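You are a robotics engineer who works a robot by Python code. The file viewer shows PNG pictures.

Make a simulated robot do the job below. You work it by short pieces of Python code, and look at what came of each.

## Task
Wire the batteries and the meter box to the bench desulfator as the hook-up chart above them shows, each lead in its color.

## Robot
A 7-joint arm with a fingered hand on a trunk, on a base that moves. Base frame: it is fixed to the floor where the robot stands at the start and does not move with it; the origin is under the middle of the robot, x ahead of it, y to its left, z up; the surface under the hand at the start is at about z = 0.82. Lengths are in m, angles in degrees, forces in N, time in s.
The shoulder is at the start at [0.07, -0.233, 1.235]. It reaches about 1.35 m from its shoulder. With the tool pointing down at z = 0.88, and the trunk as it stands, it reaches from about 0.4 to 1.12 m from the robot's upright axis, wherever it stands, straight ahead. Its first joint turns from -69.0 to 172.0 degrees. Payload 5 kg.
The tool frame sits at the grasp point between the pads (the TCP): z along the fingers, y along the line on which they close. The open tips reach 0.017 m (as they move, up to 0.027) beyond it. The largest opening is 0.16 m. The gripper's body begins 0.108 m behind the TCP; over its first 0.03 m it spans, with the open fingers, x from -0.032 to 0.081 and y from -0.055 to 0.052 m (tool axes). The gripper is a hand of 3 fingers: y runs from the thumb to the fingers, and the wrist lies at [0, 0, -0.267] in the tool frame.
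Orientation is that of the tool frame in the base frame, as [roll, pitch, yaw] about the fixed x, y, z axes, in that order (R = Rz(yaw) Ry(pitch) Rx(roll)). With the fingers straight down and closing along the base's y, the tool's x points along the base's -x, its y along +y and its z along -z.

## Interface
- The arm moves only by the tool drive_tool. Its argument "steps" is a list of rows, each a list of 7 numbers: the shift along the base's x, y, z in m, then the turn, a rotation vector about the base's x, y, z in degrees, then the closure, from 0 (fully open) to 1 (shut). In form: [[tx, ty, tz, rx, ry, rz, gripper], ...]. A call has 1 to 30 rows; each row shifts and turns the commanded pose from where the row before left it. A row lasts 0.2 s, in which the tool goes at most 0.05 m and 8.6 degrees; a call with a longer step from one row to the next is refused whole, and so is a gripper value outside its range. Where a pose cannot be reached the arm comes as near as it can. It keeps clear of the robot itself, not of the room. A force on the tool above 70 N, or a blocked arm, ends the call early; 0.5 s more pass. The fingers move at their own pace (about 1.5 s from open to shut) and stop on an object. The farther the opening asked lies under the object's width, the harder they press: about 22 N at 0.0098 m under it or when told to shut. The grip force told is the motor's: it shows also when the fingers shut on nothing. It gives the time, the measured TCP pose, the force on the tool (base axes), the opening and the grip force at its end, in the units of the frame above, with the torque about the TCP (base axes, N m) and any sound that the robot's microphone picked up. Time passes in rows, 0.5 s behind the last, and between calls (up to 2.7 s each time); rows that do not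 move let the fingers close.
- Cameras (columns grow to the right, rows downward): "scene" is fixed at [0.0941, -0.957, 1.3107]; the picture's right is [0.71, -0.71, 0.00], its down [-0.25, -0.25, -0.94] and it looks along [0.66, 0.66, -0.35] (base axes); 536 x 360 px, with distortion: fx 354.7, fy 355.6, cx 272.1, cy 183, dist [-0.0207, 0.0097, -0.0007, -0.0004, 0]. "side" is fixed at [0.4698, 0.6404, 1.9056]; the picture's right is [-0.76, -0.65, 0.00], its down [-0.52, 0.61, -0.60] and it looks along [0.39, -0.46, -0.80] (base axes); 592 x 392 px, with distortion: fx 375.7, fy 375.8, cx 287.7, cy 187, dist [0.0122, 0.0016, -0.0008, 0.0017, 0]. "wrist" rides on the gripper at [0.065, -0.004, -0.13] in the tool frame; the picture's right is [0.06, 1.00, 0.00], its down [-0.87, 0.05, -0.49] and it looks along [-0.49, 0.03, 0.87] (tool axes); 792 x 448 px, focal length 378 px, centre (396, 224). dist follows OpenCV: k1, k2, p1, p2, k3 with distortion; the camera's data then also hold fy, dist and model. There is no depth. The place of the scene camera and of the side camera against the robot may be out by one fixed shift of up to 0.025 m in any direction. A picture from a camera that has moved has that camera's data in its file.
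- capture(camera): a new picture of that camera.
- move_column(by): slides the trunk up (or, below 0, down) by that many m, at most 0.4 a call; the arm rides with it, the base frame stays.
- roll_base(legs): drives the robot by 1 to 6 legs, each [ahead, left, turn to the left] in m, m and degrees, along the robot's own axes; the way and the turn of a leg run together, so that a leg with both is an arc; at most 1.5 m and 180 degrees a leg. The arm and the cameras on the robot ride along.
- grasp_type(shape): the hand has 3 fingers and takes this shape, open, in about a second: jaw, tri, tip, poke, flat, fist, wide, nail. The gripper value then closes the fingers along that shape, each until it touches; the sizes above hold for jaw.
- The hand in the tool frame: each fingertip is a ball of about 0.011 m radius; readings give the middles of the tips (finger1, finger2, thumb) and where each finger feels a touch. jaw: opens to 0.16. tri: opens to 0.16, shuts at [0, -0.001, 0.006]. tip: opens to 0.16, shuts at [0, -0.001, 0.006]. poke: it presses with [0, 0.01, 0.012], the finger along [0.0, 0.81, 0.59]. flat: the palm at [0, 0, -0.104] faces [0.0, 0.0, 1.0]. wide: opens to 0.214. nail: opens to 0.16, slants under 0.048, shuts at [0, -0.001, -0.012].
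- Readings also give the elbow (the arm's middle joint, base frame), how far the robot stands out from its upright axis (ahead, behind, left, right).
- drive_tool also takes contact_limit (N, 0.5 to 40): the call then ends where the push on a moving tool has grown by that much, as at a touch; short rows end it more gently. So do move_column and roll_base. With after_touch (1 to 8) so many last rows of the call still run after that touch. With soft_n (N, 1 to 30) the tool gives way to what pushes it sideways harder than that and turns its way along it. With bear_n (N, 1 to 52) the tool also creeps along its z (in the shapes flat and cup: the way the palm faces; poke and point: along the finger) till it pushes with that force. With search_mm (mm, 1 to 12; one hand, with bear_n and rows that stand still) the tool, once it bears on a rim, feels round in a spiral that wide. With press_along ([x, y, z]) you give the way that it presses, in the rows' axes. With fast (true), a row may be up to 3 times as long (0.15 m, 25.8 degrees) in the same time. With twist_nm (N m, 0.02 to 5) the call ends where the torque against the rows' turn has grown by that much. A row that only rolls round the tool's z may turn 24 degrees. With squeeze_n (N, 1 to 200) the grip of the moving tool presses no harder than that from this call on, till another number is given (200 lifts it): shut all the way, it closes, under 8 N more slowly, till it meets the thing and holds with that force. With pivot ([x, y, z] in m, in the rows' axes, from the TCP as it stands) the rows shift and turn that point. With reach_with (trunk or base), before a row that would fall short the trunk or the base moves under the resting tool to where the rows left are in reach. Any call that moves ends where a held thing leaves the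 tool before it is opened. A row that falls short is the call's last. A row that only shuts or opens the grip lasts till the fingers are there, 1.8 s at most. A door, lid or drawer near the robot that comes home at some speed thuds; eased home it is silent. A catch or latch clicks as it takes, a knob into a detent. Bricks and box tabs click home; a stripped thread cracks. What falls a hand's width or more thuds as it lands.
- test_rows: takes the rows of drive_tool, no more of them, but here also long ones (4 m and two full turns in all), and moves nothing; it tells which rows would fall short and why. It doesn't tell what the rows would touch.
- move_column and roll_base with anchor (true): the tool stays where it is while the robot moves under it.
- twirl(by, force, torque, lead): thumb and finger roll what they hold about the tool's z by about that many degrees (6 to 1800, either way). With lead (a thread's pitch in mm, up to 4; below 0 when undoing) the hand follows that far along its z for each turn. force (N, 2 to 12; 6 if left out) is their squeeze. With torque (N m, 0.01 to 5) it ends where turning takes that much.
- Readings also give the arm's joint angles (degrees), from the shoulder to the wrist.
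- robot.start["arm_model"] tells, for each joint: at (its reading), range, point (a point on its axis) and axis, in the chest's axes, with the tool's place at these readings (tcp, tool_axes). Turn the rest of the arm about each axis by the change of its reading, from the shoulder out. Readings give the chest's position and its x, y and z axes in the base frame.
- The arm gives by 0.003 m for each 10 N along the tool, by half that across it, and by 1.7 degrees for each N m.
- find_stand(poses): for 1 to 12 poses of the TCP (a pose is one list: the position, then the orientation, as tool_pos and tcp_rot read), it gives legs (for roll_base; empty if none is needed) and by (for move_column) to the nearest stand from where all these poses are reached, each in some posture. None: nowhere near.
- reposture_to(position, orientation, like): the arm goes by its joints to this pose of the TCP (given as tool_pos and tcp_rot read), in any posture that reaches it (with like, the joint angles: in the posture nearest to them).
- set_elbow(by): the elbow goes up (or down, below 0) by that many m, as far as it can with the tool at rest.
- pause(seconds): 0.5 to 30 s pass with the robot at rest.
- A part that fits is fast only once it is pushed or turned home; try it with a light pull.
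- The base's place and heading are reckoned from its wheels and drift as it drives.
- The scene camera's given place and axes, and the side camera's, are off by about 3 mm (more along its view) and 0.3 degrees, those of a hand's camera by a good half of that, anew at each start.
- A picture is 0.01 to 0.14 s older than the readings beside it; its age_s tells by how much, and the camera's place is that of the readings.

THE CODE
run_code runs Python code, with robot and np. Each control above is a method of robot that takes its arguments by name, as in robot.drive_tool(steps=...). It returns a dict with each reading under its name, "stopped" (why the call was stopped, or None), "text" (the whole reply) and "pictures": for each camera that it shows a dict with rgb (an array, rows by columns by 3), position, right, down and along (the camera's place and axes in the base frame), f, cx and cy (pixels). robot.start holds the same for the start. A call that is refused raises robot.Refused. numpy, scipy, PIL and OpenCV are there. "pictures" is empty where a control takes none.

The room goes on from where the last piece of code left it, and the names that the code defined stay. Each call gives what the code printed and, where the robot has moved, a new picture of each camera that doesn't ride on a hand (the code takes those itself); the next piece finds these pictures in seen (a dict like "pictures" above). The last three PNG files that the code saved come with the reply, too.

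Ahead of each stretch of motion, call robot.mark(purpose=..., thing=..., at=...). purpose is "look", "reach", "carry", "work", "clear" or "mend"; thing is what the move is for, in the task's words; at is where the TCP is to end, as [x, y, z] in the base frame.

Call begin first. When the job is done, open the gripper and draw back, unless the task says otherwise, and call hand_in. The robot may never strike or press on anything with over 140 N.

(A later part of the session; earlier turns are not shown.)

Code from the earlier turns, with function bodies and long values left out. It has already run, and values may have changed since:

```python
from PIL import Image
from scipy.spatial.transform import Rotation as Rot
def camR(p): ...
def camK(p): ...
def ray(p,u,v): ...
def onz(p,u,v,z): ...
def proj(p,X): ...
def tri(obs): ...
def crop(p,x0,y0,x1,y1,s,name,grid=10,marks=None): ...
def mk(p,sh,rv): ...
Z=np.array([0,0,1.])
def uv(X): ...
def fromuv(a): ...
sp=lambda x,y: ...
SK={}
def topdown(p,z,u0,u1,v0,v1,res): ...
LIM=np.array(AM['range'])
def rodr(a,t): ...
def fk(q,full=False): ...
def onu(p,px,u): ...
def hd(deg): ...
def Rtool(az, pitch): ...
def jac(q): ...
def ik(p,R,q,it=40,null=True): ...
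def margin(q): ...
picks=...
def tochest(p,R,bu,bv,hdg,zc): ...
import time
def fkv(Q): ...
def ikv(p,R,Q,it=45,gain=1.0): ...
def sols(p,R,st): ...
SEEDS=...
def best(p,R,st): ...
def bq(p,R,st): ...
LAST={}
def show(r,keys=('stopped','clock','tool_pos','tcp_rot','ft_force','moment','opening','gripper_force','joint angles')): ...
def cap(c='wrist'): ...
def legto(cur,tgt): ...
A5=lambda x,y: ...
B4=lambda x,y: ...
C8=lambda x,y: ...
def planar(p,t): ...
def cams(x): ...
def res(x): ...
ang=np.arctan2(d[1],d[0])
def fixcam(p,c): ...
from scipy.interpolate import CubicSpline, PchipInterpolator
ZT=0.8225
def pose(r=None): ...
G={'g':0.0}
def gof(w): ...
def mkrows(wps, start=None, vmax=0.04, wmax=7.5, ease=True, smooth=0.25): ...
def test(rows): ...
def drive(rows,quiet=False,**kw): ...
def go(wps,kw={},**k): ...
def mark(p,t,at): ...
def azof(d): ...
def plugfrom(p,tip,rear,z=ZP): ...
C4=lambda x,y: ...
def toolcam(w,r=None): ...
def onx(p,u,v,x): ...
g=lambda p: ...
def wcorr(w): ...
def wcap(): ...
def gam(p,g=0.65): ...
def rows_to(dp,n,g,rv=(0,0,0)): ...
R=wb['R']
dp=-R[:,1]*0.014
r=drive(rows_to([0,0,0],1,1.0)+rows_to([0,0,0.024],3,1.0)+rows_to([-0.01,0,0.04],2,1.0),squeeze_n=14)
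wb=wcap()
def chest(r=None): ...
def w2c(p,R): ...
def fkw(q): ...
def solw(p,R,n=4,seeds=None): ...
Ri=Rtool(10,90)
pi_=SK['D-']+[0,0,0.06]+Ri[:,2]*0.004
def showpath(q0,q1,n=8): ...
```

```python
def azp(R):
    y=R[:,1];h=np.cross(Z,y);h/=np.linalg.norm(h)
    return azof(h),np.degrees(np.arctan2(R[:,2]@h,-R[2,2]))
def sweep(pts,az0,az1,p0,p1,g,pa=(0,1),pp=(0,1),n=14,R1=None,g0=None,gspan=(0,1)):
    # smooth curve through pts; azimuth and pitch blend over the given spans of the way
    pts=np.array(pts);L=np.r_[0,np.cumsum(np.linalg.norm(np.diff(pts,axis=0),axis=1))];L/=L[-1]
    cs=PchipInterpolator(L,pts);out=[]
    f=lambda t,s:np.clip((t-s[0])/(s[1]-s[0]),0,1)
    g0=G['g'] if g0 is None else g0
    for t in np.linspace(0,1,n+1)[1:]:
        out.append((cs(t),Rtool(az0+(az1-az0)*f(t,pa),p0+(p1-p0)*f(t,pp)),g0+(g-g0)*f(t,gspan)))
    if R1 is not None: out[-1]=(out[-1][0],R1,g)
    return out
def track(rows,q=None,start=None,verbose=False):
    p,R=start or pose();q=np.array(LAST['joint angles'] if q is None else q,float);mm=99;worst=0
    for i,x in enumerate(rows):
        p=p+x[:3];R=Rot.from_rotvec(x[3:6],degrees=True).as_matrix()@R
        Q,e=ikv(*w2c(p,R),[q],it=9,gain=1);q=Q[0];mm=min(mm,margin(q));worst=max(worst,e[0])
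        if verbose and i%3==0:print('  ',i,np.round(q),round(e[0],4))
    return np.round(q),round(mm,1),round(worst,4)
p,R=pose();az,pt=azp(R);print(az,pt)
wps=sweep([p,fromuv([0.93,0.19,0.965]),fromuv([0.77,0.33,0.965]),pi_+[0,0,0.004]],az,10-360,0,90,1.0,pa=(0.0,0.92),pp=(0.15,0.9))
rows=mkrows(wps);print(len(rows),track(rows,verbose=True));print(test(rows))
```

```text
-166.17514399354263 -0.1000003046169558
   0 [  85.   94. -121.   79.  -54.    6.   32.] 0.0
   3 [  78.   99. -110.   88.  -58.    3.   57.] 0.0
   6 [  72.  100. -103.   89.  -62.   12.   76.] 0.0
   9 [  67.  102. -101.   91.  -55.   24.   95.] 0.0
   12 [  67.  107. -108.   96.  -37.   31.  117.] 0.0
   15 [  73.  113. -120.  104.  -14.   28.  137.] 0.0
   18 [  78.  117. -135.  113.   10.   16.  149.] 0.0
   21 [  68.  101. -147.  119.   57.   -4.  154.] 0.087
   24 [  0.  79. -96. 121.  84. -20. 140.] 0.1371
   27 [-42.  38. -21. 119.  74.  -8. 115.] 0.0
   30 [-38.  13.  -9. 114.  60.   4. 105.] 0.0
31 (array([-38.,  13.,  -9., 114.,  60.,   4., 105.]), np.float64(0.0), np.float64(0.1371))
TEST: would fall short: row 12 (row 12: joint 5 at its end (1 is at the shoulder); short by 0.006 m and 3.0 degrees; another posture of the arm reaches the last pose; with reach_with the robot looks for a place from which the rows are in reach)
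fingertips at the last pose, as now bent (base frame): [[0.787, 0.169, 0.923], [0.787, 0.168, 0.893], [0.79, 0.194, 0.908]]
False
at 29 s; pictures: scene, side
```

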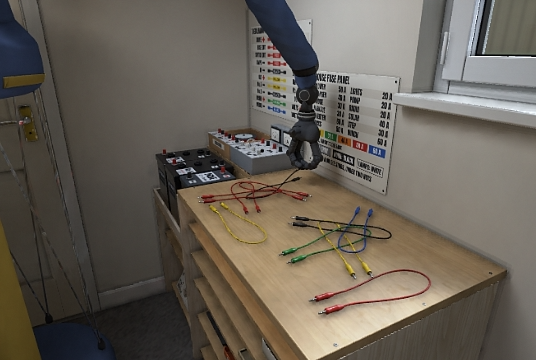

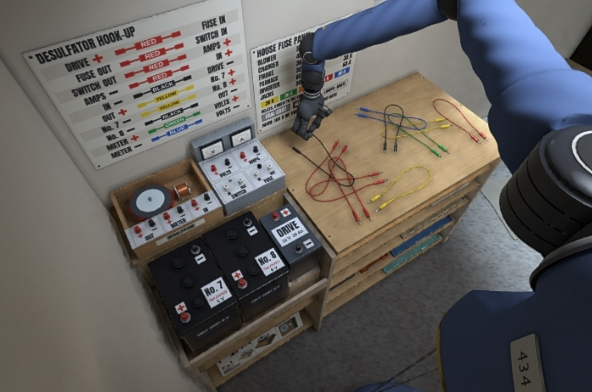

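```python
def ikfix(p,R,Q,j=2,it=30):
    Q=np.array(Q,float)
    for k in range(it):
        pp,RR,pts,axs=fkv(Q)
        e=np.c_[p-pp,0.3*Rot.from_matrix(R@RR.transpose(0,2,1)).as_rotvec()]
        J=np.concatenate([np.cross(axs,pp[:,None]-pts),0.3*axs],2).transpose(0,2,1);J[:,:,j]=0
        Ji=J.transpose(0,2,1)@np.linalg.inv(J@J.transpose(0,2,1)+1e-4*np.eye(6))
        dq=np.degrees(np.einsum('nij,nj->ni',Ji,e))
        Q=np.clip(Q+dq/np.maximum(1,np.abs(dq).max(1,keepdims=True)/25),LIM[:,0],LIM[:,1])
    pp,RR,pts,_=fkv(Q)
    return Q,np.linalg.norm(p-pp,axis=1)+0.3*np.linalg.norm(Rot.from_matrix(R@RR.transpose(0,2,1)).as_rotvec(),axis=1)
J3=np.arange(-140,21,20)
SD=np.array([[30-j3*0.4,40,j3,90,0,j6,j7] for j3 in J3 for j6 in(-60,0) for j7 in(-130,-45,45,130)],float)
def swivel(p,R,dz=0):
    Q,e=ikfix(*w2c(p-[0,0,dz],R),SD);o=[]
    for j3 in J3:
        m=(Q[:,2]==j3)&(e<0.002)
        o.append(max(Q[m],key=margin) if m.any() else None)
    return o
PS={n:(fromuv([u,v,0.823]),Rtool(a+180,0)) for n,(u,v,a) in picks.items()}
for n,az in [('D-',10),('D+',-20),('8-',0),('7+',15),('O+',12),('M+',-8),('I-',0),('V+',0),('A-',0),('FOUT',0)]:
    PS[n]=(SK[n]+[0,0,0.025],Rtool(az,90))
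for dz in (0,-0.15,-0.3):
    print('dz',dz,J3)
    for n,(p_,R_) in PS.items():
        print('%5s'%n,' '.join('   --   ' if q is None else '%2d(%4d)'%(margin(q),q[6]) for q in swivel(p_,R_,dz)))
```

```text
dz 0 [-140 -120 -100  -80  -60  -40  -20    0   20]
   K1  7(  35) 27(  32) 37(  30) 35(  29) 33(  27) 30(  24) 24(  20) 15(  12)  2(   2)
   R2  7(  97) 27( 104) 47( 107) 50( 110) 49( 114) 26( 122)    --       --       --   
   R1    --    18( 153) 13( 158)  9( 162)  4( 167)    --       --       --       --   
   R3  7(-105) 24(-102) 24(-101) 24(-100) 24( -98) 24( -95)    --       --       --   
   Y1  7( -47) 27( -38) 29( -34) 29( -32) 29( -28)  2( -19)    --       --       --   
   K2    --    27( -93) 46( -85) 46( -79) 25( -72)    --       --       --       --   
    G  7(-140) 27(-129) 47(-124) 26(-121)  1(-117)    --       --       --       --   
   Y2  7(  99) 12(  80)    --       --       --       --       --       --       --   
    B  7(   9) 27(   5) 44(   2) 44(  -1) 42(  -6) 40( -14) 28( -29) 16( -46) 11( -58)
   R4  7( -93) 27( -98) 28(-101) 12(-104)    --       --       --       --       --   
  2nd  7( 132) 24( 147) 19( 152) 15( 156) 10( 161)    --       --       --       --   
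 2ndb  3( 168)  5( 166)  5( 166)  6( 165)  7( 164)  8( 163) 10( 161)  9( 156)    --   
   D-    --       --       --       --       --       --    11( 111) 25( 103)  7(  94)
   D+    --       --       --       --       --       --       --     8(  98) 11(  90)
   8-    --       --       --       --       --       --     7( 108) 27( 101) 14(  89)
   7+    --       --       --       --       --     4(  99) 20(  91)  5(  80)    --   
   O+  7(-123) 16( -68)    --       --     5( 120) 14( 113) 25( 103) 25(  91) 12(  76)
   M+  3(-162)  6(-135)  4(-111)    --       --       --     5(  98) 20(  89) 11(  78)
   I-  7(-114)  6( -96)  2( -82)    --       --       --    11( 105) 28(  96) 18(  84)
   V+  7( -88) 13( -59)    --       --       --     6( 125) 16( 118) 30( 108) 30(  94)
   A-  7( -50)  0( -39)    --       --       --     3( 138) 13( 133) 27( 123) 41( 110)
 FOUT  3( -73)  0( -65)    --       --       --       --     5( 122) 22( 115) 33( 104)
dz -0.15 [-140 -120 -100  -80  -60  -40  -20    0   20]
   K1  7(  22) 16(  25) 19(  26) 22(  28) 25(  30) 33(  34)    --       --       --   
   R2    --     5(  89) 28(  99) 38( 108) 30( 126)    --       --       --       --   
   R1    --       --    17( 154)  7( 164)    --       --       --       --       --   
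   R3    --    13(-101) 12( -98) 12( -96) 12( -92)    --       --       --       --   
   Y1    --       --    18( -36) 18( -30)    --       --       --       --       --   
   K2    --       --    31( -94) 30( -73)    --       --       --       --       --   
    G    --    11(-160) 36(-123)  3(-113)    --       --       --       --       --   
   Y2    --    20( 105)  0(-172)    --       --       --       --       --       --   
    B    --    21( -25) 32( -15) 46(  -3) 33(  28)    --       --       --       --   
   R4  7(-147)    --    15( -99)    --       --       --       --       --       --   
  2nd    --       --    25( 146) 15( 156)    --       --       --       --       --   
 2ndb  0( 171)  0( 171)  0( 171)  0( 172)    --       --       --       --       --   
   D-    --       --       --       --       --       --     7(  96) 14(  93)  4(  88)
   D+    --       --       --       --       --       --       --     5(  80)  9(  74)
   8-    --       --       --       --       --       --     1(  92) 24(  87) 12(  79)
   7+    --       --       --       --       --     1(  81) 19(  75)    --       --   
   O+  7(-130) 14(-101)  9( -81)    --       --     8(  98) 22(  90) 26(  79)  9(  66)
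   M+  0(-159)  1(-143)  0(-129)    --       --       --     1(  80) 19(  73)  8(  63)
   I-  5(-118)  4(-109)  2(-102)  0( -96)    --       --     4(  89) 24(  82) 17(  72)
   V+  7( -90) 12( -77)  5( -70)    --       --       --    10( 107) 26(  98) 32(  86)
   A-  4( -52)    --       --       --       --       --     4( 127) 19( 120) 34( 107)
 FOUT  1( -75)  0( -74)    --       --       --       --       --    13( 107) 24(  99)
dz -0.3 [-140 -120 -100  -80  -60  -40  -20    0   20]
   K1    --       --       --     1(  25)  8(  27)    --       --       --       --   
   R2    --       --       --    17(  99)    --       --       --       --       --   
   R1    --       --       --       --       --       --       --       --       --   
   R3    --       --       --     5( -93)    --       --       --       --       --   
   Y1    --       --       --    11( -31)    --       --       --       --       --   
   K2    --       --       --       --       --       --       --       --       --   
    G    --       --     2(-169)    --       --       --       --       --       --   
   Y2    --    17( 154)  8( 100)    --       --       --       --       --       --   
    B    --       --       --    14( -24)    --       --       --       --       --   
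   R4    --    10(-161)  0( 171)    --       --       --       --       --       --   
  2nd    --       --       --    22( 149)    --       --       --       --       --   
 2ndb    --       --       --       --       --       --       --       --       --   
   D-    --       --       --       --       --       --       --       --       --   
   D+    --       --       --       --       --       --       --     1(  59)  8(  56)
   8-    --       --       --       --       --       --       --    14(  70) 12(  65)
   7+    --       --       --       --       --       --    15(  57)    --       --   
   O+  7(-149) 16(-127) 13(-110)  8( -99)    --     1(  83) 16(  76) 26(  66)  7(  54)
   M+    --       --       --       --       --       --       --    16(  57)  5(  48)
   I-  6(-131)  6(-126)  5(-123)  4(-120)  3(-116)  0(-113)    --    17(  66) 17(  58)
   V+  7( -99) 15( -93) 11( -88)  3( -85)    --       --     2(  94) 19(  87) 28(  75)
   A-    --       --       --       --       --       --    22( -81)  1( 121) 23( 106)
 FOUT  6( -83)  6( -84)  7( -84)  7( -85)  7( -85)  8( -86)    --       --    12(  91)
at 29 s; pictures: none, as the robot has not moved
```

```python
def ttext(rows):
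    if len(rows)>30:
        k=int(np.ceil(len(rows)/30));rr=[]
        for i in range(0,len(rows),k):
            c=np.array(rows[i:i+k]);Rr=Rot.identity()
            for x in c: Rr=Rot.from_rotvec(x[3:6],degrees=True)*Rr
            rr.append([*map(float,c[:,:3].sum(0)),*map(float,Rr.as_rotvec(degrees=True)),float(c[-1,6])])
        rows=rr
    return robot.test_rows(steps=rows)['text'].split('\nfingertips')[0]
p,R=pose();az,pt=azp(R)
for azE in (10,25):
  Ri=Rtool(azE,90);pi_=SK['D-']+[0,0,0.06]+Ri[:,2]*0.004
  for pa,pp in [((0,1),(0,0.5)),((0,1),(0.1,0.7)),((0,0.6),(0.4,1)),((0,0.8),(0.5,1)),((0,1),(0,1))]:
    wps=sweep([p,fromuv([0.95,0.22,0.98]),fromuv([0.80,0.35,0.98]),pi_],az,azE-360,0,90,1.0,pa=pa,pp=pp)
    rows=mkrows(wps,wmax=8.2);print(azE,pa,pp,len(rows),track(rows),ttext(rows)[:170])
```

```text
10 (0, 1) (0, 0.5) 29 (array([-37.,  -7.,  11., 115.,  33.,  10.,  97.]), np.float64(0.0), np.float64(0.014)) would fall short: row 28 (row 28: the arm would meet the robot's body; short by 0.016 m and 6.0 degrees; another posture of the arm reaches the last pose; with reach_with
10 (0, 1) (0.1, 0.7) 29 (array([ 145.,  147., -147.,  134.,   76.,   61.,   82.]), np.float64(0.0), np.float64(1.2856)) would fall short: row 21, 22, 23, 24, 25, 26, 27, 28, 29 (row 21: joint 2, 3 at its end (1 is at the shoulder); short by 0.012 m and 5.0 degrees; another posture of the a
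10 (0, 0.6) (0.4, 1) 33 (array([ 143.,  147., -147.,  131.,   77.,   54.,   84.]), np.float64(0.0), np.float64(1.3954)) would fall short: row 10, 11, 12, 13, 14, 15, 16, 17 (row 10: joint 5, 7 at its end (1 is at the shoulder); short by 0.024 m and 15.0 degrees; another posture of the arm 
10 (0, 0.8) (0.5, 1) 31 (array([ 143.,  147., -147.,  132.,   77.,   53.,   84.]), np.float64(0.0), np.float64(1.3947)) would fall short: row 10, 11, 12, 13, 14, 15, 16 (row 10: joint 5, 7 at its end (1 is at the shoulder); short by 0.022 m and 12.0 degrees; another posture of the arm reac
10 (0, 1) (0, 1) 27 (array([-37.,  16., -12., 114.,  64.,   2., 106.]), np.float64(0.0), np.float64(0.1057)) would fall short: row 22 (row 22: joint 5 at its end (1 is at the shoulder); short by 0.015 m and 6.0 degrees; another posture of the arm reaches the last pose; with reac
25 (0, 1) (0, 0.5) 28 (array([-40., -10.,  24., 116.,   6.,  13.,  99.]), np.float64(0.0), np.float64(0.4073)) would fall short: row 12, 13, 14 (row 12: joint 1 at its end (1 is at the shoulder); short by 0.006 m and 3.0 degrees; another posture of the arm reaches the last pose; w
25 (0, 1) (0.1, 0.7) 27 (array([ 130.,  147., -147.,  141.,   51.,   34.,   81.]), np.float64(0.0), np.float64(1.0606)) every row is in reach
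25 (0, 0.6) (0.4, 1) 31 (array([ 131.,  147., -147.,  138.,   53.,   42.,   79.]), np.float64(0.0), np.float64(1.1021)) would fall short: row 10, 11, 12, 13, 14, 15, 16 (row 10: joint 5, 7 at its end (1 is at the shoulder); short by 0.018 m and 11.0 degrees; another posture of the arm reac
25 (0, 0.8) (0.5, 1) 30 (array([ 131.,  147., -147.,  138.,   53.,   43.,   79.]), np.float64(0.0), np.float64(1.1021)) would fall short: row 24, 25, 26, 27, 28, 29, 30 (row 24: joint 2, 3 at its end (1 is at the shoulder); short by 0.009 m and 4.0 degrees; another posture of the arm reach
25 (0, 1) (0, 1) 26 (array([-39.,  35., -23., 113.,  69.,   1., 118.]), np.float64(0.0), np.float64(0.0772)) every row is in reach
at 29 s; pictures: scene, side
```

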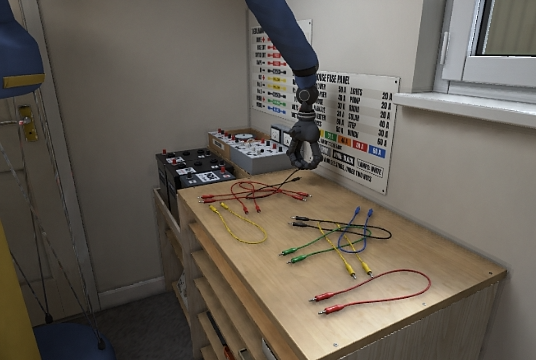

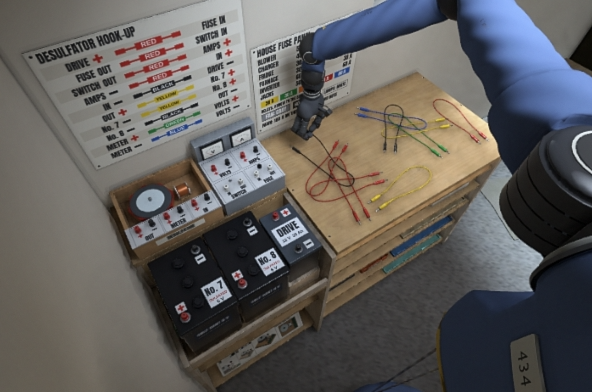

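```python
J3b=np.array([-130,-110,-90,-70,-50])
SDb=np.array([[30-j3*0.4,40,j3,80,0,-20,j7] for j3 in J3b for j7 in(-120,0,120)],float)
PS={n:(fromuv([u,v,0.823]),Rtool(a+180,0)) for n,(u,v,a) in picks.items() if n in('K1','R2','R1','G','Y2','B','R4','2nd','Y1')}
for n,az in [('D-',25),('D+',-15),('8-',0),('7-',0),('7+',30),('O+',12),('M+',-6),('I-',3),('V+',0),('A-',5),('FOUT',5)]:
    PS[n]=(SK[n]+[0,0,0.025],Rtool(az,90))
def ikfix_many(Ps,Rs,Q,it=25):
    Q=np.array(Q,float)
    for k in range(it):
        pp,RR,pts,axs=fkv(Q)
        e=np.c_[Ps-pp,0.3*Rot.from_matrix(Rs@RR.transpose(0,2,1)).as_rotvec()]
        J=np.concatenate([np.cross(axs,pp[:,None]-pts),0.3*axs],2).transpose(0,2,1);J[:,:,2]=0
        dq=np.degrees(np.einsum('nji,nj->ni',J,np.linalg.solve(J@J.transpose(0,2,1)+1e-4*np.eye(6),e[...,None])[...,0]))
        Q=np.clip(Q+dq/np.maximum(1,np.abs(dq).max(1,keepdims=True)/25),LIM[:,0],LIM[:,1])
    pp,RR,pts,_=fkv(Q)
    return Q,np.linalg.norm(Ps-pp,axis=1)+0.3*np.linalg.norm(Rot.from_matrix(Rs@RR.transpose(0,2,1)).as_rotvec(),axis=1)
def evalst(st):
    pc=[tochest(p_,R_,*st) for p_,R_ in PS.values()];m=len(SDb)
    Q,e=ikfix_many(np.repeat([a for a,b in pc],m,0),np.repeat([b for a,b in pc],m,0),np.tile(SDb,(len(pc),1)))
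    mg=np.minimum(Q-LIM[:,0],LIM[:,1]-Q);mg[:,3]-=8;mg=mg.min(1);mg[e>0.002]=-10
    return mg.reshape(len(pc),len(J3b),3).max(2)
def stand(us,vs,h,z):
    c,s_=np.cos(np.radians(h)),np.sin(np.radians(h))
    return (us-0.064*c-0.23*s_,vs-0.064*s_+0.23*c,h,z)
t=time.time();out=[]
for us in(-0.15,-0.05,0.05,0.15,0.25):
  for vs in(-0.2,-0.05,0.1,0.25):
    for h in(20,45):
      for z in(1.3,1.4,1.52):
        M=evalst(stand(us,vs,h,z));b=M.max(1);out.append((np.minimum(b,18).sum(),us,vs,h,z,b))
out.sort(key=lambda o:-o[0]);print(time.time()-t);print(list(PS))
for o in out[:14]:print(o[1:5],np.round(o[5]).astype(int))
```

```text
18.665138483047485
['K1', 'R2', 'R1', 'Y1', 'G', 'Y2', 'B', 'R4', '2nd', 'D-', 'D+', '8-', '7-', '7+', 'O+', 'M+', 'I-', 'V+', 'A-', 'FOUT']
(0.25, 0.1, 20, 1.52) [25 27 17 23 18 37 27 12 21 32  1 16 12 20 15 13 21 23 30 24]
(0.15, 0.1, 20, 1.4) [17 18 13 18 17 21 17  6 19 23  1 17 17 25 20 13 24 28 37 29]
(0.15, 0.1, 45, 1.52) [ 23  32  17  33  35  32 -10  42  25  16   4  15  16  27  17  17  17  24  27  17]
(0.15, 0.1, 45, 1.4) [ 18  21  12  21  33  37  17  35  20  12 -10  11  16  25  28  27  17  22  27  14]
(0.25, 0.25, 20, 1.52) [26 30 29 25  6 37 19  3 31 29  1 16 16 28 23 12 22 25 32 24]
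(0.25, 0.1, 20, 1.4) [ 18  19   8  13  20  23  18  19  14  17 -10  14  12  22  17  12  18  21  29  21]
(0.15, 0.25, 20, 1.52) [ 19  28  30  31   7  19 -10   5  30  34   5  20  19  30  27  17  27  32  37  32]
(0.05, 0.1, 45, 1.4) [-10  19  19  21  29  29 -10  36  21  19   9  17  17  32  19  20  25  34  26  27]
(0.25, 0.25, 20, 1.4) [ 18  20  21  16  10  24  18  12  20  14 -10  13  14  28  25   9  19  22  31  22]
(0.15, 0.1, 20, 1.52) [ 19  26  21  27  17  34 -10  12  25  37   4  19  11  22  13   9  25  29  37  30]
(0.05, 0.25, 45, 1.4) [-10  20  28  30  21  16 -10  39  22  14  11  17  17  29  35  19  25  31  15  23]
(0.25, 0.1, 45, 1.52) [ 30  34   9  23  36  28  35  42  20  12 -10   5  12  23  21  19  17  17  17   9]
(0.15, 0.25, 45, 1.52) [ 24  36  23  35  31  31 -10  44  33  11   4   5  16  25  26  10  16  24  21  16]
(0.15, 0.1, 20, 1.3) [ 17  17  10  17  10  13  17   8  16  13 -10  14  14  25  23  21  21  26  37  27]
at 29 s; pictures: none, as the robot has not moved
```

```python
J3=np.arange(-140,21,20)
def swivel2(p,R,st):
    Q,e=ikfix(*tochest(p,R,*st),SD);o=[]
    for j3 in J3:
        m=(Q[:,2]==j3)&(e<0.002)
        o.append(max(Q[m],key=margin) if m.any() else None)
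    return o
for a in [(0.18,0.12,25,1.48),(0.05,0.15,35,1.42)]:
    st=stand(*a);print(a,np.round(st,3))
    for n,(p_,R_) in PS.items():
        print('%4s'%n,'|'.join('       --       ' if q is None else '%2d(%3d,%4d,%4d)'%(margin(q),q[4],q[5],q[6]) for q in swivel2(p_,R_,st)[:8]))
```

```text
(0.18, 0.12, 25, 1.48) [ 0.025  0.301 25.     1.48 ]
  K1  7(-43,  25,  41)|27(-56,  16,  29)|17(-66,   4,  19)|10(-73,  -8,  11)| 5(-78, -22,   4)| 2(-81, -37,  -1)| 0(-83, -54,  -8)| 0(-83, -71, -16)
  R2  7(-43,  12, 112)|27(-54,   6, 104)|20(-63,   0,  98)|13(-70,  -8,  93)| 6(-77, -17,  88)|       --       |       --       | 1( 74,-113, -89)
  R1  7(-45,  -6, 161)|13(-53,  -9, 158)|16(-59, -12, 155)|18(-65, -15, 153)|12(-71, -18, 150)| 5(-78, -23, 148)|       --       |       --       
  Y1  7(-45, -11, -25)|27(-54, -14, -29)|22(-61, -17, -31)|16(-67, -20, -34)| 9(-74, -23, -36)| 1(-82, -27, -38)|       --       |       --       
   G  7(-48,   0,-155)|16(-50,   0,-155)|15(-51,  -1,-156)|14(-52,  -1,-157)|14(-53,  -2,-157)|13(-55,  -3,-158)|11(-58,  -5,-160)|10(-33,   6,-146)
  Y2  7(-44,  17, 127)|27(-49,  14, 123)|31(-52,  11, 120)|27(-56,   9, 117)|24(-59,   6, 114)|20(-63,   1, 111)|13(-70,  -5, 106)| 5(-78, -18,  99)
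   B  7(-43,  37,  -3)|23(-57,  30, -20)|       --       |       --       |       --       |       --       | 6(-66, -47, -71)|15(-64, -62, -76)
  R4  7(-48,   8,-164)| 9(-46,  10,-162)| 9(-45,  10,-162)|10(-44,  11,-161)|11(-42,  12,-160)|13(-39,  13,-158)|       --       |       --       
 2nd  7(-44,   2, 156)|20(-54,  -2, 151)|22(-61,  -7, 147)|15(-68, -12, 143)| 8(-75, -17, 140)| 0(-83, -25, 136)|       --       |       --       
  D-        --       |       --       |       --       | 9( 74, -14, 116)|23( 60,  -8, 112)|37( 44,  -1, 105)|35( 23,   3,  96)|17( -2,   4,  84)
  D+        --       |       --       |       --       |       --       |       --       | 5( 78,  -9,  97)|17( 60,   4,  88)| 2( 38,  15,  76)
  8-  7( -6,-104,-117)| 6(-54,-108, -85)|       --       |       --       | 7( 76, -21, 108)|21( 62,  -8, 100)|18( 45,   3,  88)| 4( 24,  11,  74)
  7-  7( 36, -99,-162)|15(-51, -99, -90)|       --       | 0( 83, -36, 119)| 8( 75, -18, 111)|13( 64,  -1, 101)| 4( 49,  12,  87)|       --       
  7+  7(-62, -98, -68)|       --       | 7( 76, -34, 122)|18( 65, -19, 113)|24( 52,  -7, 102)|15( 35,   3,  89)| 3( 14,   9,  72)|       --       
  O+  7(-27, -74,-103)|       --       |22( 58, -51, 149)|20( 59, -34, 134)|17( 57, -19, 120)|12( 50,  -4, 106)| 5( 39,   7,  90)|       --       
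  M+  7(-74, -67, -63)|23(-17, -91,-126)| 9( 74, -63, 137)| 7( 76, -44, 126)|10( 73, -26, 116)| 9( 68,  -8, 106)| 3( 58,   8,  93)|       --       
  I-  7(  9, -92,-135)|       --       | 2( 81, -55, 129)| 8( 75, -41, 120)|16( 67, -27, 111)|26( 57, -14, 101)|17( 42,  -2,  88)| 4( 25,   5,  72)
  V+  7(  4, -84,-130)|11( 64, -69, 160)|15( 68, -56, 144)|17( 66, -42, 132)|22( 61, -29, 121)|29( 54, -16, 110)|23( 42,  -5,  96)|12( 28,   3,  81)
  A-  0( 69, -68, 171)|13( 69, -57, 158)|17( 66, -47, 148)|22( 61, -38, 139)|28( 55, -28, 130)|37( 46, -19, 120)|40( 34, -11, 107)|26( 19,  -5,  92)
FOUT  7(-71,-100, -54)|       --       | 1( 82, -47, 132)|10( 73, -38, 127)|19( 64, -29, 120)|30( 53, -20, 112)|38( 38, -12, 101)|23( 20,  -6,  87)
(0.05, 0.15, 35, 1.42) [-0.134  0.302 35.     1.42 ]
  K1        --       |       --       |       --       |       --       |       --       |       --       |       --       |       --       
  R2  7(-48,  29, 102)|24(-59,  21,  91)|15(-68,  11,  82)| 9(-74,   0,  75)| 4(-79, -13,  69)| 1(-82, -27,  63)|       --       |       --       
  R1  7(-52,   4, 153)|22(-59,   1, 149)|20(-63,  -1, 147)|16(-67,  -4, 145)|11(-72,  -8, 143)| 6(-77, -12, 140)|       --       | 2(-24,  15, 169)
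  Y1  7(-52,   0, -34)|24(-59,  -3, -37)|19(-64,  -5, -39)|15(-68,  -8, -41)|10(-73, -11, -43)| 4(-79, -15, -45)|       --       | 5(-23,   9, -19)
   G  7(-56,  10,-162)| 9(-57,   9,-162)| 9(-57,   9,-162)| 8(-58,   8,-163)| 8(-58,   8,-163)| 8(-59,   8,-163)|14(-18,  25,-135)|15(-49,  14,-156)
  Y2  7(-45,  37, 124)|27(-54,  32, 115)|22(-61,  26, 107)|15(-68,  18,  98)| 9(-74,   6,  89)| 7(-76,  -9,  79)| 6(-77, -24,  73)| 7(-76, -38,  69)
   B        --       |       --       |       --       |       --       |       --       |       --       |       --       |       --       
  R4  3(-53,  21,-168)| 3(-52,  22,-168)| 4(-52,  22,-167)| 5(-51,  23,-166)| 5(-50,  23,-166)| 7(-48,  25,-164)|       --       |       --       
 2nd  7(-49,  15, 147)|25(-58,   9, 141)|18(-65,   3, 136)|12(-71,  -2, 132)| 6(-77, -10, 129)| 0(-83, -19, 125)|       --       |       --       
  D-        --       |       --       | 1( 82, -31, 132)|11( 72, -26, 129)|20( 63, -20, 125)|33( 50, -14, 120)|38( 34,  -9, 112)|34( 12,  -5, 100)
  D+  7( 28,-105,-149)|10(-18,-104,-117)| 6(-56,-108, -91)|       --       |       --       | 3( 80, -26, 103)|16( 67, -12,  95)|19( 50,   0,  84)
  8-  7( -9, -93,-115)|       --       |       --       | 4( 79, -47, 126)|11( 72, -35, 119)|20( 63, -23, 110)|32( 51, -11,  99)|20( 35,  -1,  86)
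  7-  7(-69, -72, -60)| 9( 63, -79, 162)|10( 73, -63, 142)|10( 73, -47, 130)|13( 70, -32, 120)|20( 63, -16, 109)|19( 53,  -2,  97)|10( 40,   9,  82)
  7+  6( 77, -70, 158)| 8( 75, -56, 145)|13( 70, -43, 135)|21( 62, -31, 126)|30( 53, -20, 115)|31( 41, -10, 103)|19( 25,  -3,  88)| 5(  7,   0,  72)
  O+  7(-14, -63,-115)|10( 21, -61,-161)| 1( 38, -51, 170)|21( 45, -38, 150)|29( 47, -25, 134)|25( 45, -12, 119)|19( 39,  -1, 103)|13( 29,   7,  86)
  M+  7(-54, -61, -81)|27(-19, -78,-124)| 9( 48, -68, 162)|24( 59, -52, 142)|21( 62, -35, 129)|21( 62, -19, 116)|17( 57,  -3, 104)|12( 48,   9,  89)
  I-  7(-18, -78,-110)|       --       |18( 59, -60, 153)|22( 61, -48, 139)|25( 58, -37, 127)|30( 53, -25, 114)|32( 44, -13, 101)|21( 32,  -4,  86)
  V+  7( -4, -70,-121)| 6( 29, -65,-165)| 1( 43, -56, 170)|18( 49, -46, 153)|33( 50, -35, 138)|36( 47, -23, 124)|37( 41, -12, 109)|28( 31,  -3,  93)
  A-  7( 38, -62,-158)|       --       | 1( 47, -47, 170)|12( 46, -39, 159)|23( 44, -32, 148)|36( 40, -24, 135)|49( 32, -16, 122)|42( 22, -10, 105)
FOUT        --       | 7( 64, -59, 164)|17( 62, -51, 154)|24( 59, -44, 146)|28( 55, -37, 138)|35( 48, -29, 128)|44( 39, -21, 117)|40( 26, -14, 102)
at 29 s; pictures: none, as the robot has not moved
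```

```python
st=stand(0.17,0.11,27,1.465);print(st)
b=evalst(st);print(dict(zip(PS,np.round(b.max(1)).astype(int).tolist())))
tg=fromuv([st[0],st[1],0]);leg=legto(LAST['robot x, y, heading'],[tg[0],tg[1],st[2]+np.degrees(ang)]);print(tg,leg)
wbefore=wcap()
mark('carry','black lead',pose()[0])
r=robot.roll_base(legs=[leg],anchor=True);show(r);print(r['robot x, y, heading'],r['chest position'])
r=robot.move_column(by=float(1.465-r['chest position'][2]),anchor=True);show(r);print(r['robot x, y, heading'],r['chest position'])
wafter=wcap();print(wbefore['p'],wafter['p'],azp(wbefore['R']),azp(wafter['R']))
Image.fromarray(np.vstack([gam(wbefore)['rgb'],gam(wafter)['rgb']])).resize((1188,1344)).save('a.png')
```

```text
(np.float64(0.00855776751184871), np.float64(0.2858761085799936), 27, 1.465)
{'K1': 21, 'R2': 24, 'R1': 16, 'Y1': 25, 'G': 17, 'Y2': 32, 'B': 17, 'R4': 16, '2nd': 22, 'D-': 29, 'D+': -10, '8-': 13, '7-': 17, '7+': 23, 'O+': 23, 'M+': 16, 'I-': 21, 'V+': 25, 'A-': 32, 'FOUT': 24}
[0.0957 0.2695 0.    ] [-0.08609050283483155, -0.04309122284054814, -28.625030539471194]
stopped: None | clock: 33.9 | tool_pos: [1.0488, -0.191, 0.8846] | tcp_rot: [-179.8, 0.4, 176.3] | ft_force: [-0.6, 0.1, 0.3] | moment: [0.0, 0.01, -0.02] | opening: 0.0019 | gripper_force: 14.1 | joint angles: [83.8, 46.0, -117.7, 59.6, -59.2, 11.1, 30.5]
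   * touch: [[0.01, 0.0034, -0.0029], [-0.0128, 0.0035, -0.0042], [-0.0026, -0.0063, -0.0056]]
[0.1001, 0.2739, 8.9] [0.1098, 0.2651, 1.5164]
stopped: None | clock: 35.4 | tool_pos: [1.049, -0.1907, 0.8851] | tcp_rot: [-179.6, 0.3, 176.3] | ft_force: [0.6, 0.1, -0.2] | moment: [0.0, 0.02, 0.03] | opening: 0.0019 | gripper_force: 14.1 | joint angles: [87.8, 48.1, -117.3, 63.3, -62.7, 10.5, 31.0]
   * touch: [[0.0091, 0.0047, -0.0034], [-0.012, 0.0042, -0.0032], [-0.0023, -0.0061, -0.0062]]
[0.1001, 0.274, 8.9] [0.1089, 0.2664, 1.4633]
[ 1.0482 -0.1919  0.8835] [ 1.0493 -0.1906  0.8844] (np.float64(-166.18582570400727), np.float64(-0.12781798645084894)) (np.float64(-165.93921436808205), np.float64(-0.20672516261705395))
at 35 s; pictures: scene, side, a.png
```

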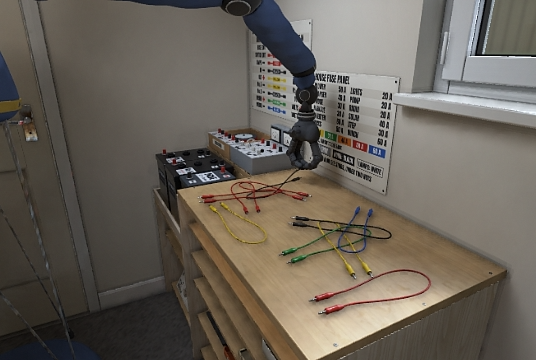

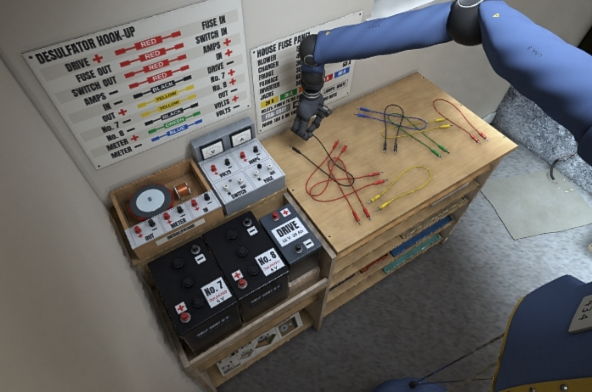

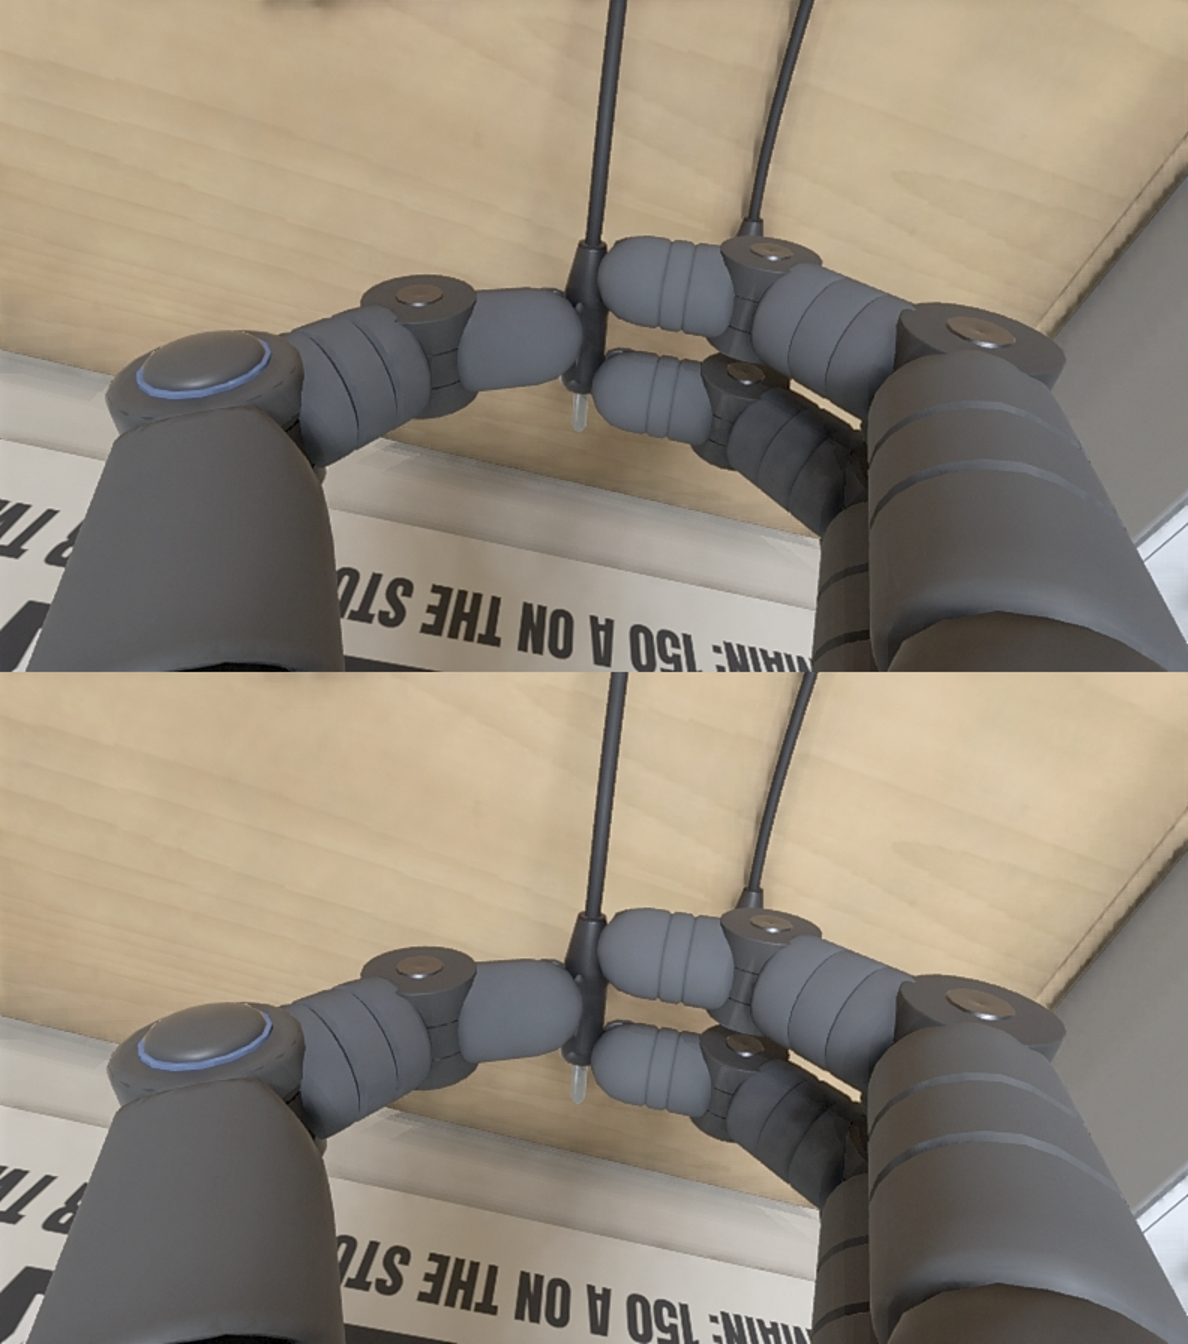

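```python
def choose(cands):
    res=[]
    for i,wps in enumerate(cands):
        rows=mkrows(wps,wmax=8.2,vmax=0.045);t=ttext(rows);q,m,e=track(rows)
        ok=t.startswith('every row is in reach');res.append((ok,m-100*e-0.3*len(rows),i,rows));print(i,len(rows),q,m,e,t[:110])
    res.sort(key=lambda x:(-x[0],-x[1]))
    if not res[0][0]: raise RuntimeError('no path')
    print('-> take',res[0][2]);return res[0][3]
p,R=pose();az,pt=azp(R);azE=20
Ri=Rtool(azE,90);pi_=SK['D-']+[0,0,0.062]+Ri[:,2]*0.004
c=[sweep([p,fromuv([0.95,0.21,0.965]),fromuv([0.79,0.35,0.965]),pi_],az,azE-360,0,90,1.0,pa=pa,pp=pp) for pa,pp in [((0,1),(0,0.6)),((0,1),(0.1,0.8)),((0,0.95),(0,0.95)),((0,0.9),(0.2,0.95))]]
rows=choose(c)
mark('carry','black lead',pi_)
r=drive(rows);print(r['elbow'])
w=wcap();print(w['p'],pi_,azp(w['R']));crop(gam(w),280,110,520,370,5,'a.png',grid=10,marks=[proj(w,SK['D-'])])
Image.fromarray(gam(w)['rgb']).save('b.png')
```

```text
0 28 [-11.  24. -38. 112.  48.  -7.  98.] 4.3 0.0 every row is in reach
1 27 [  0.  33. -57. 111.  65. -13. 104.] 14.3 0.0 every row is in reach
2 27 [  1.  34. -58. 111.  66. -14. 104.] 13.1 0.0 every row is in reach
3 28 [  0.  33. -57. 111.  65. -13. 104.] 12.1 0.0 every row is in reach
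-> take 1
stopped: None | clock: 41.9 | tool_pos: [0.7994, 0.1779, 0.9061] | tcp_rot: [-123.8, -89.9, -54.2] | ft_force: [-0.7, 0.1, 0.6] | moment: [-0.01, -0.01, 0.02] | opening: 0.0018 | gripper_force: 13.9 | joint angles: [7.3, 35.9, -67.4, 110.0, 73.3, -16.5, 105.9]
   * touch: [[0.0089, 0.0037, -0.0018], [-0.0143, 0.0055, -0.0043], [-0.0033, -0.0051, -0.004]]
   * joints allow a turn about the tool's z of: [70.0, -280.0]
[0.327, -0.2325, 0.9953]
[0.8    0.1762 0.905 ] [0.7988 0.1785 0.9068] (np.float64(19.896311426367884), np.float64(89.92086066947206))
at 42 s; pictures: scene, side, a.png, b.png
```

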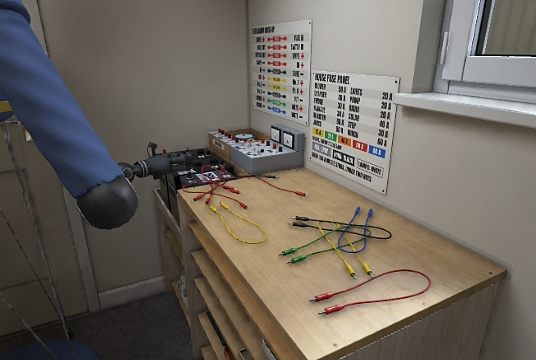

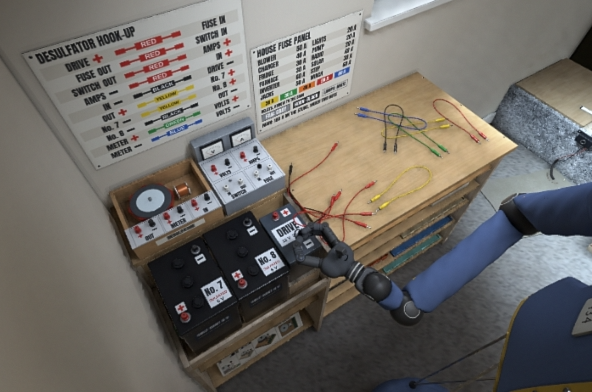

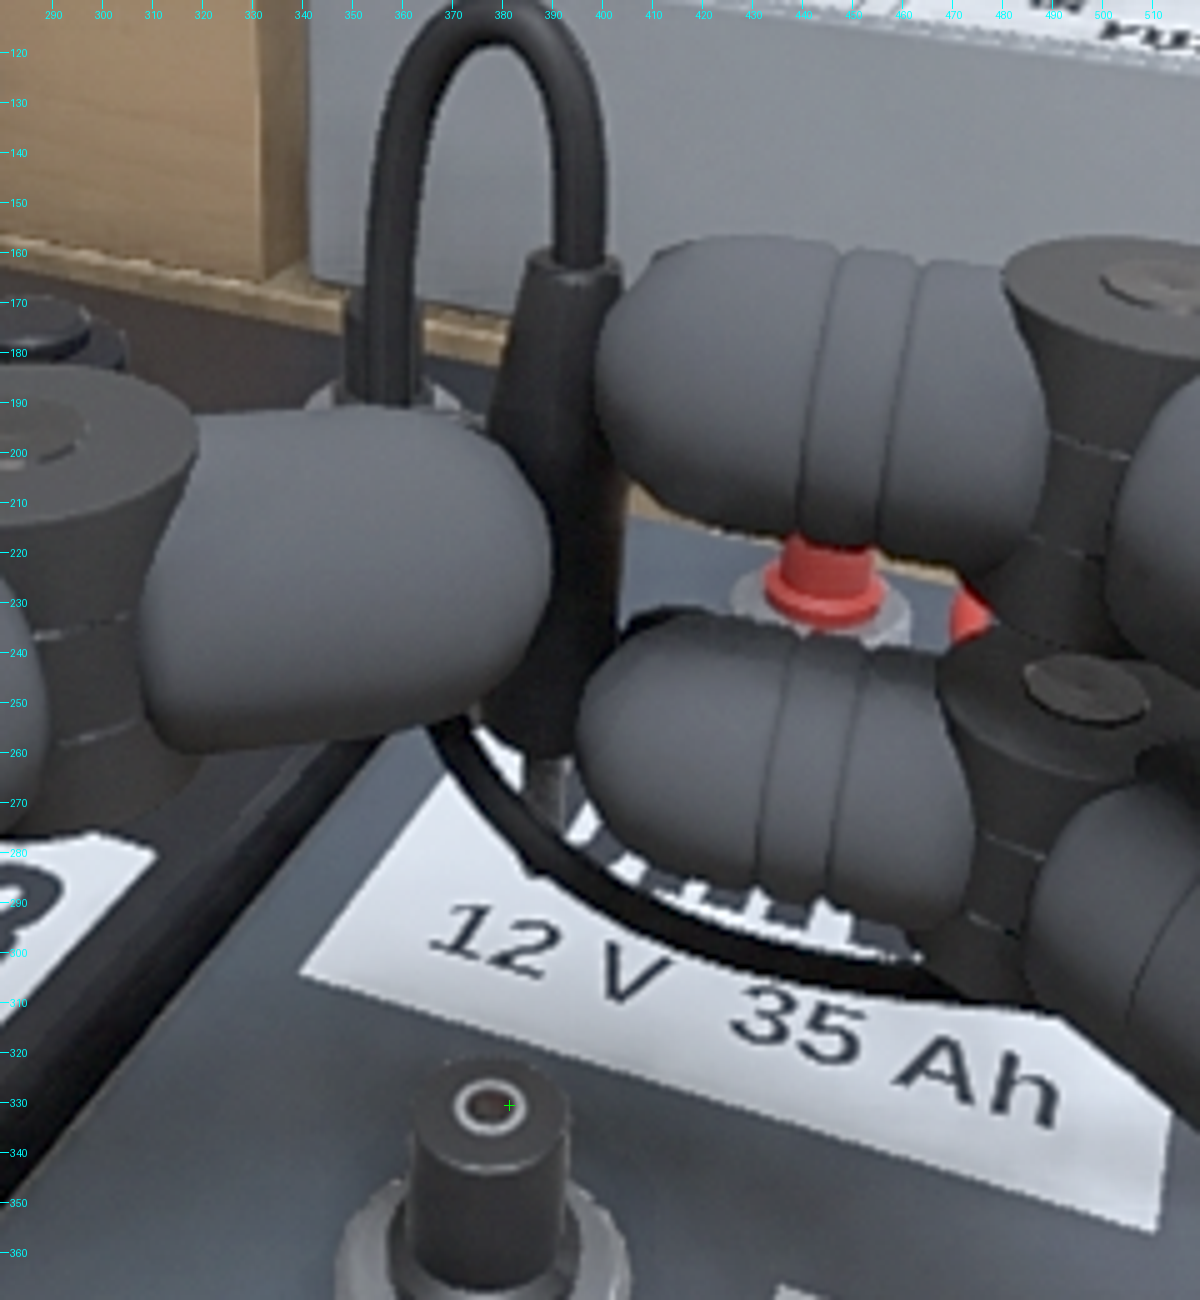

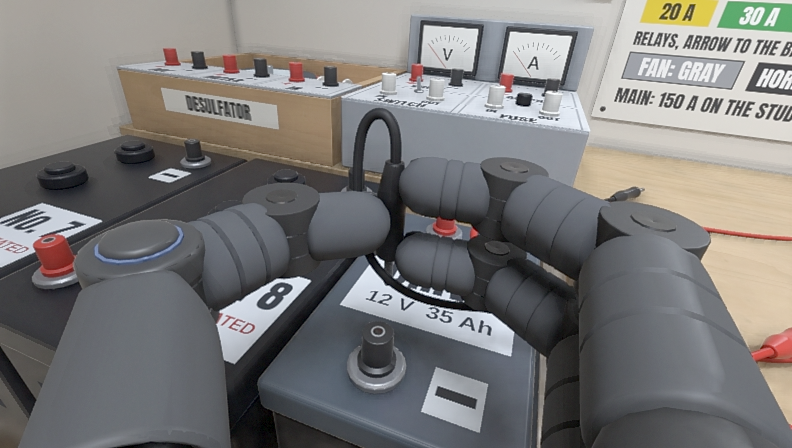

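```python
crop(gam(seen['side'],0.8),250,130,410,290,9,'a.png')
crop(gam(seen['scene'],0.8),140,135,320,225,9,'b.png')
crop(gam(w),300,90,792,448,3,'c.png',grid=20)
```

```text
at 42 s; pictures: a.png, b.png, c.png
```

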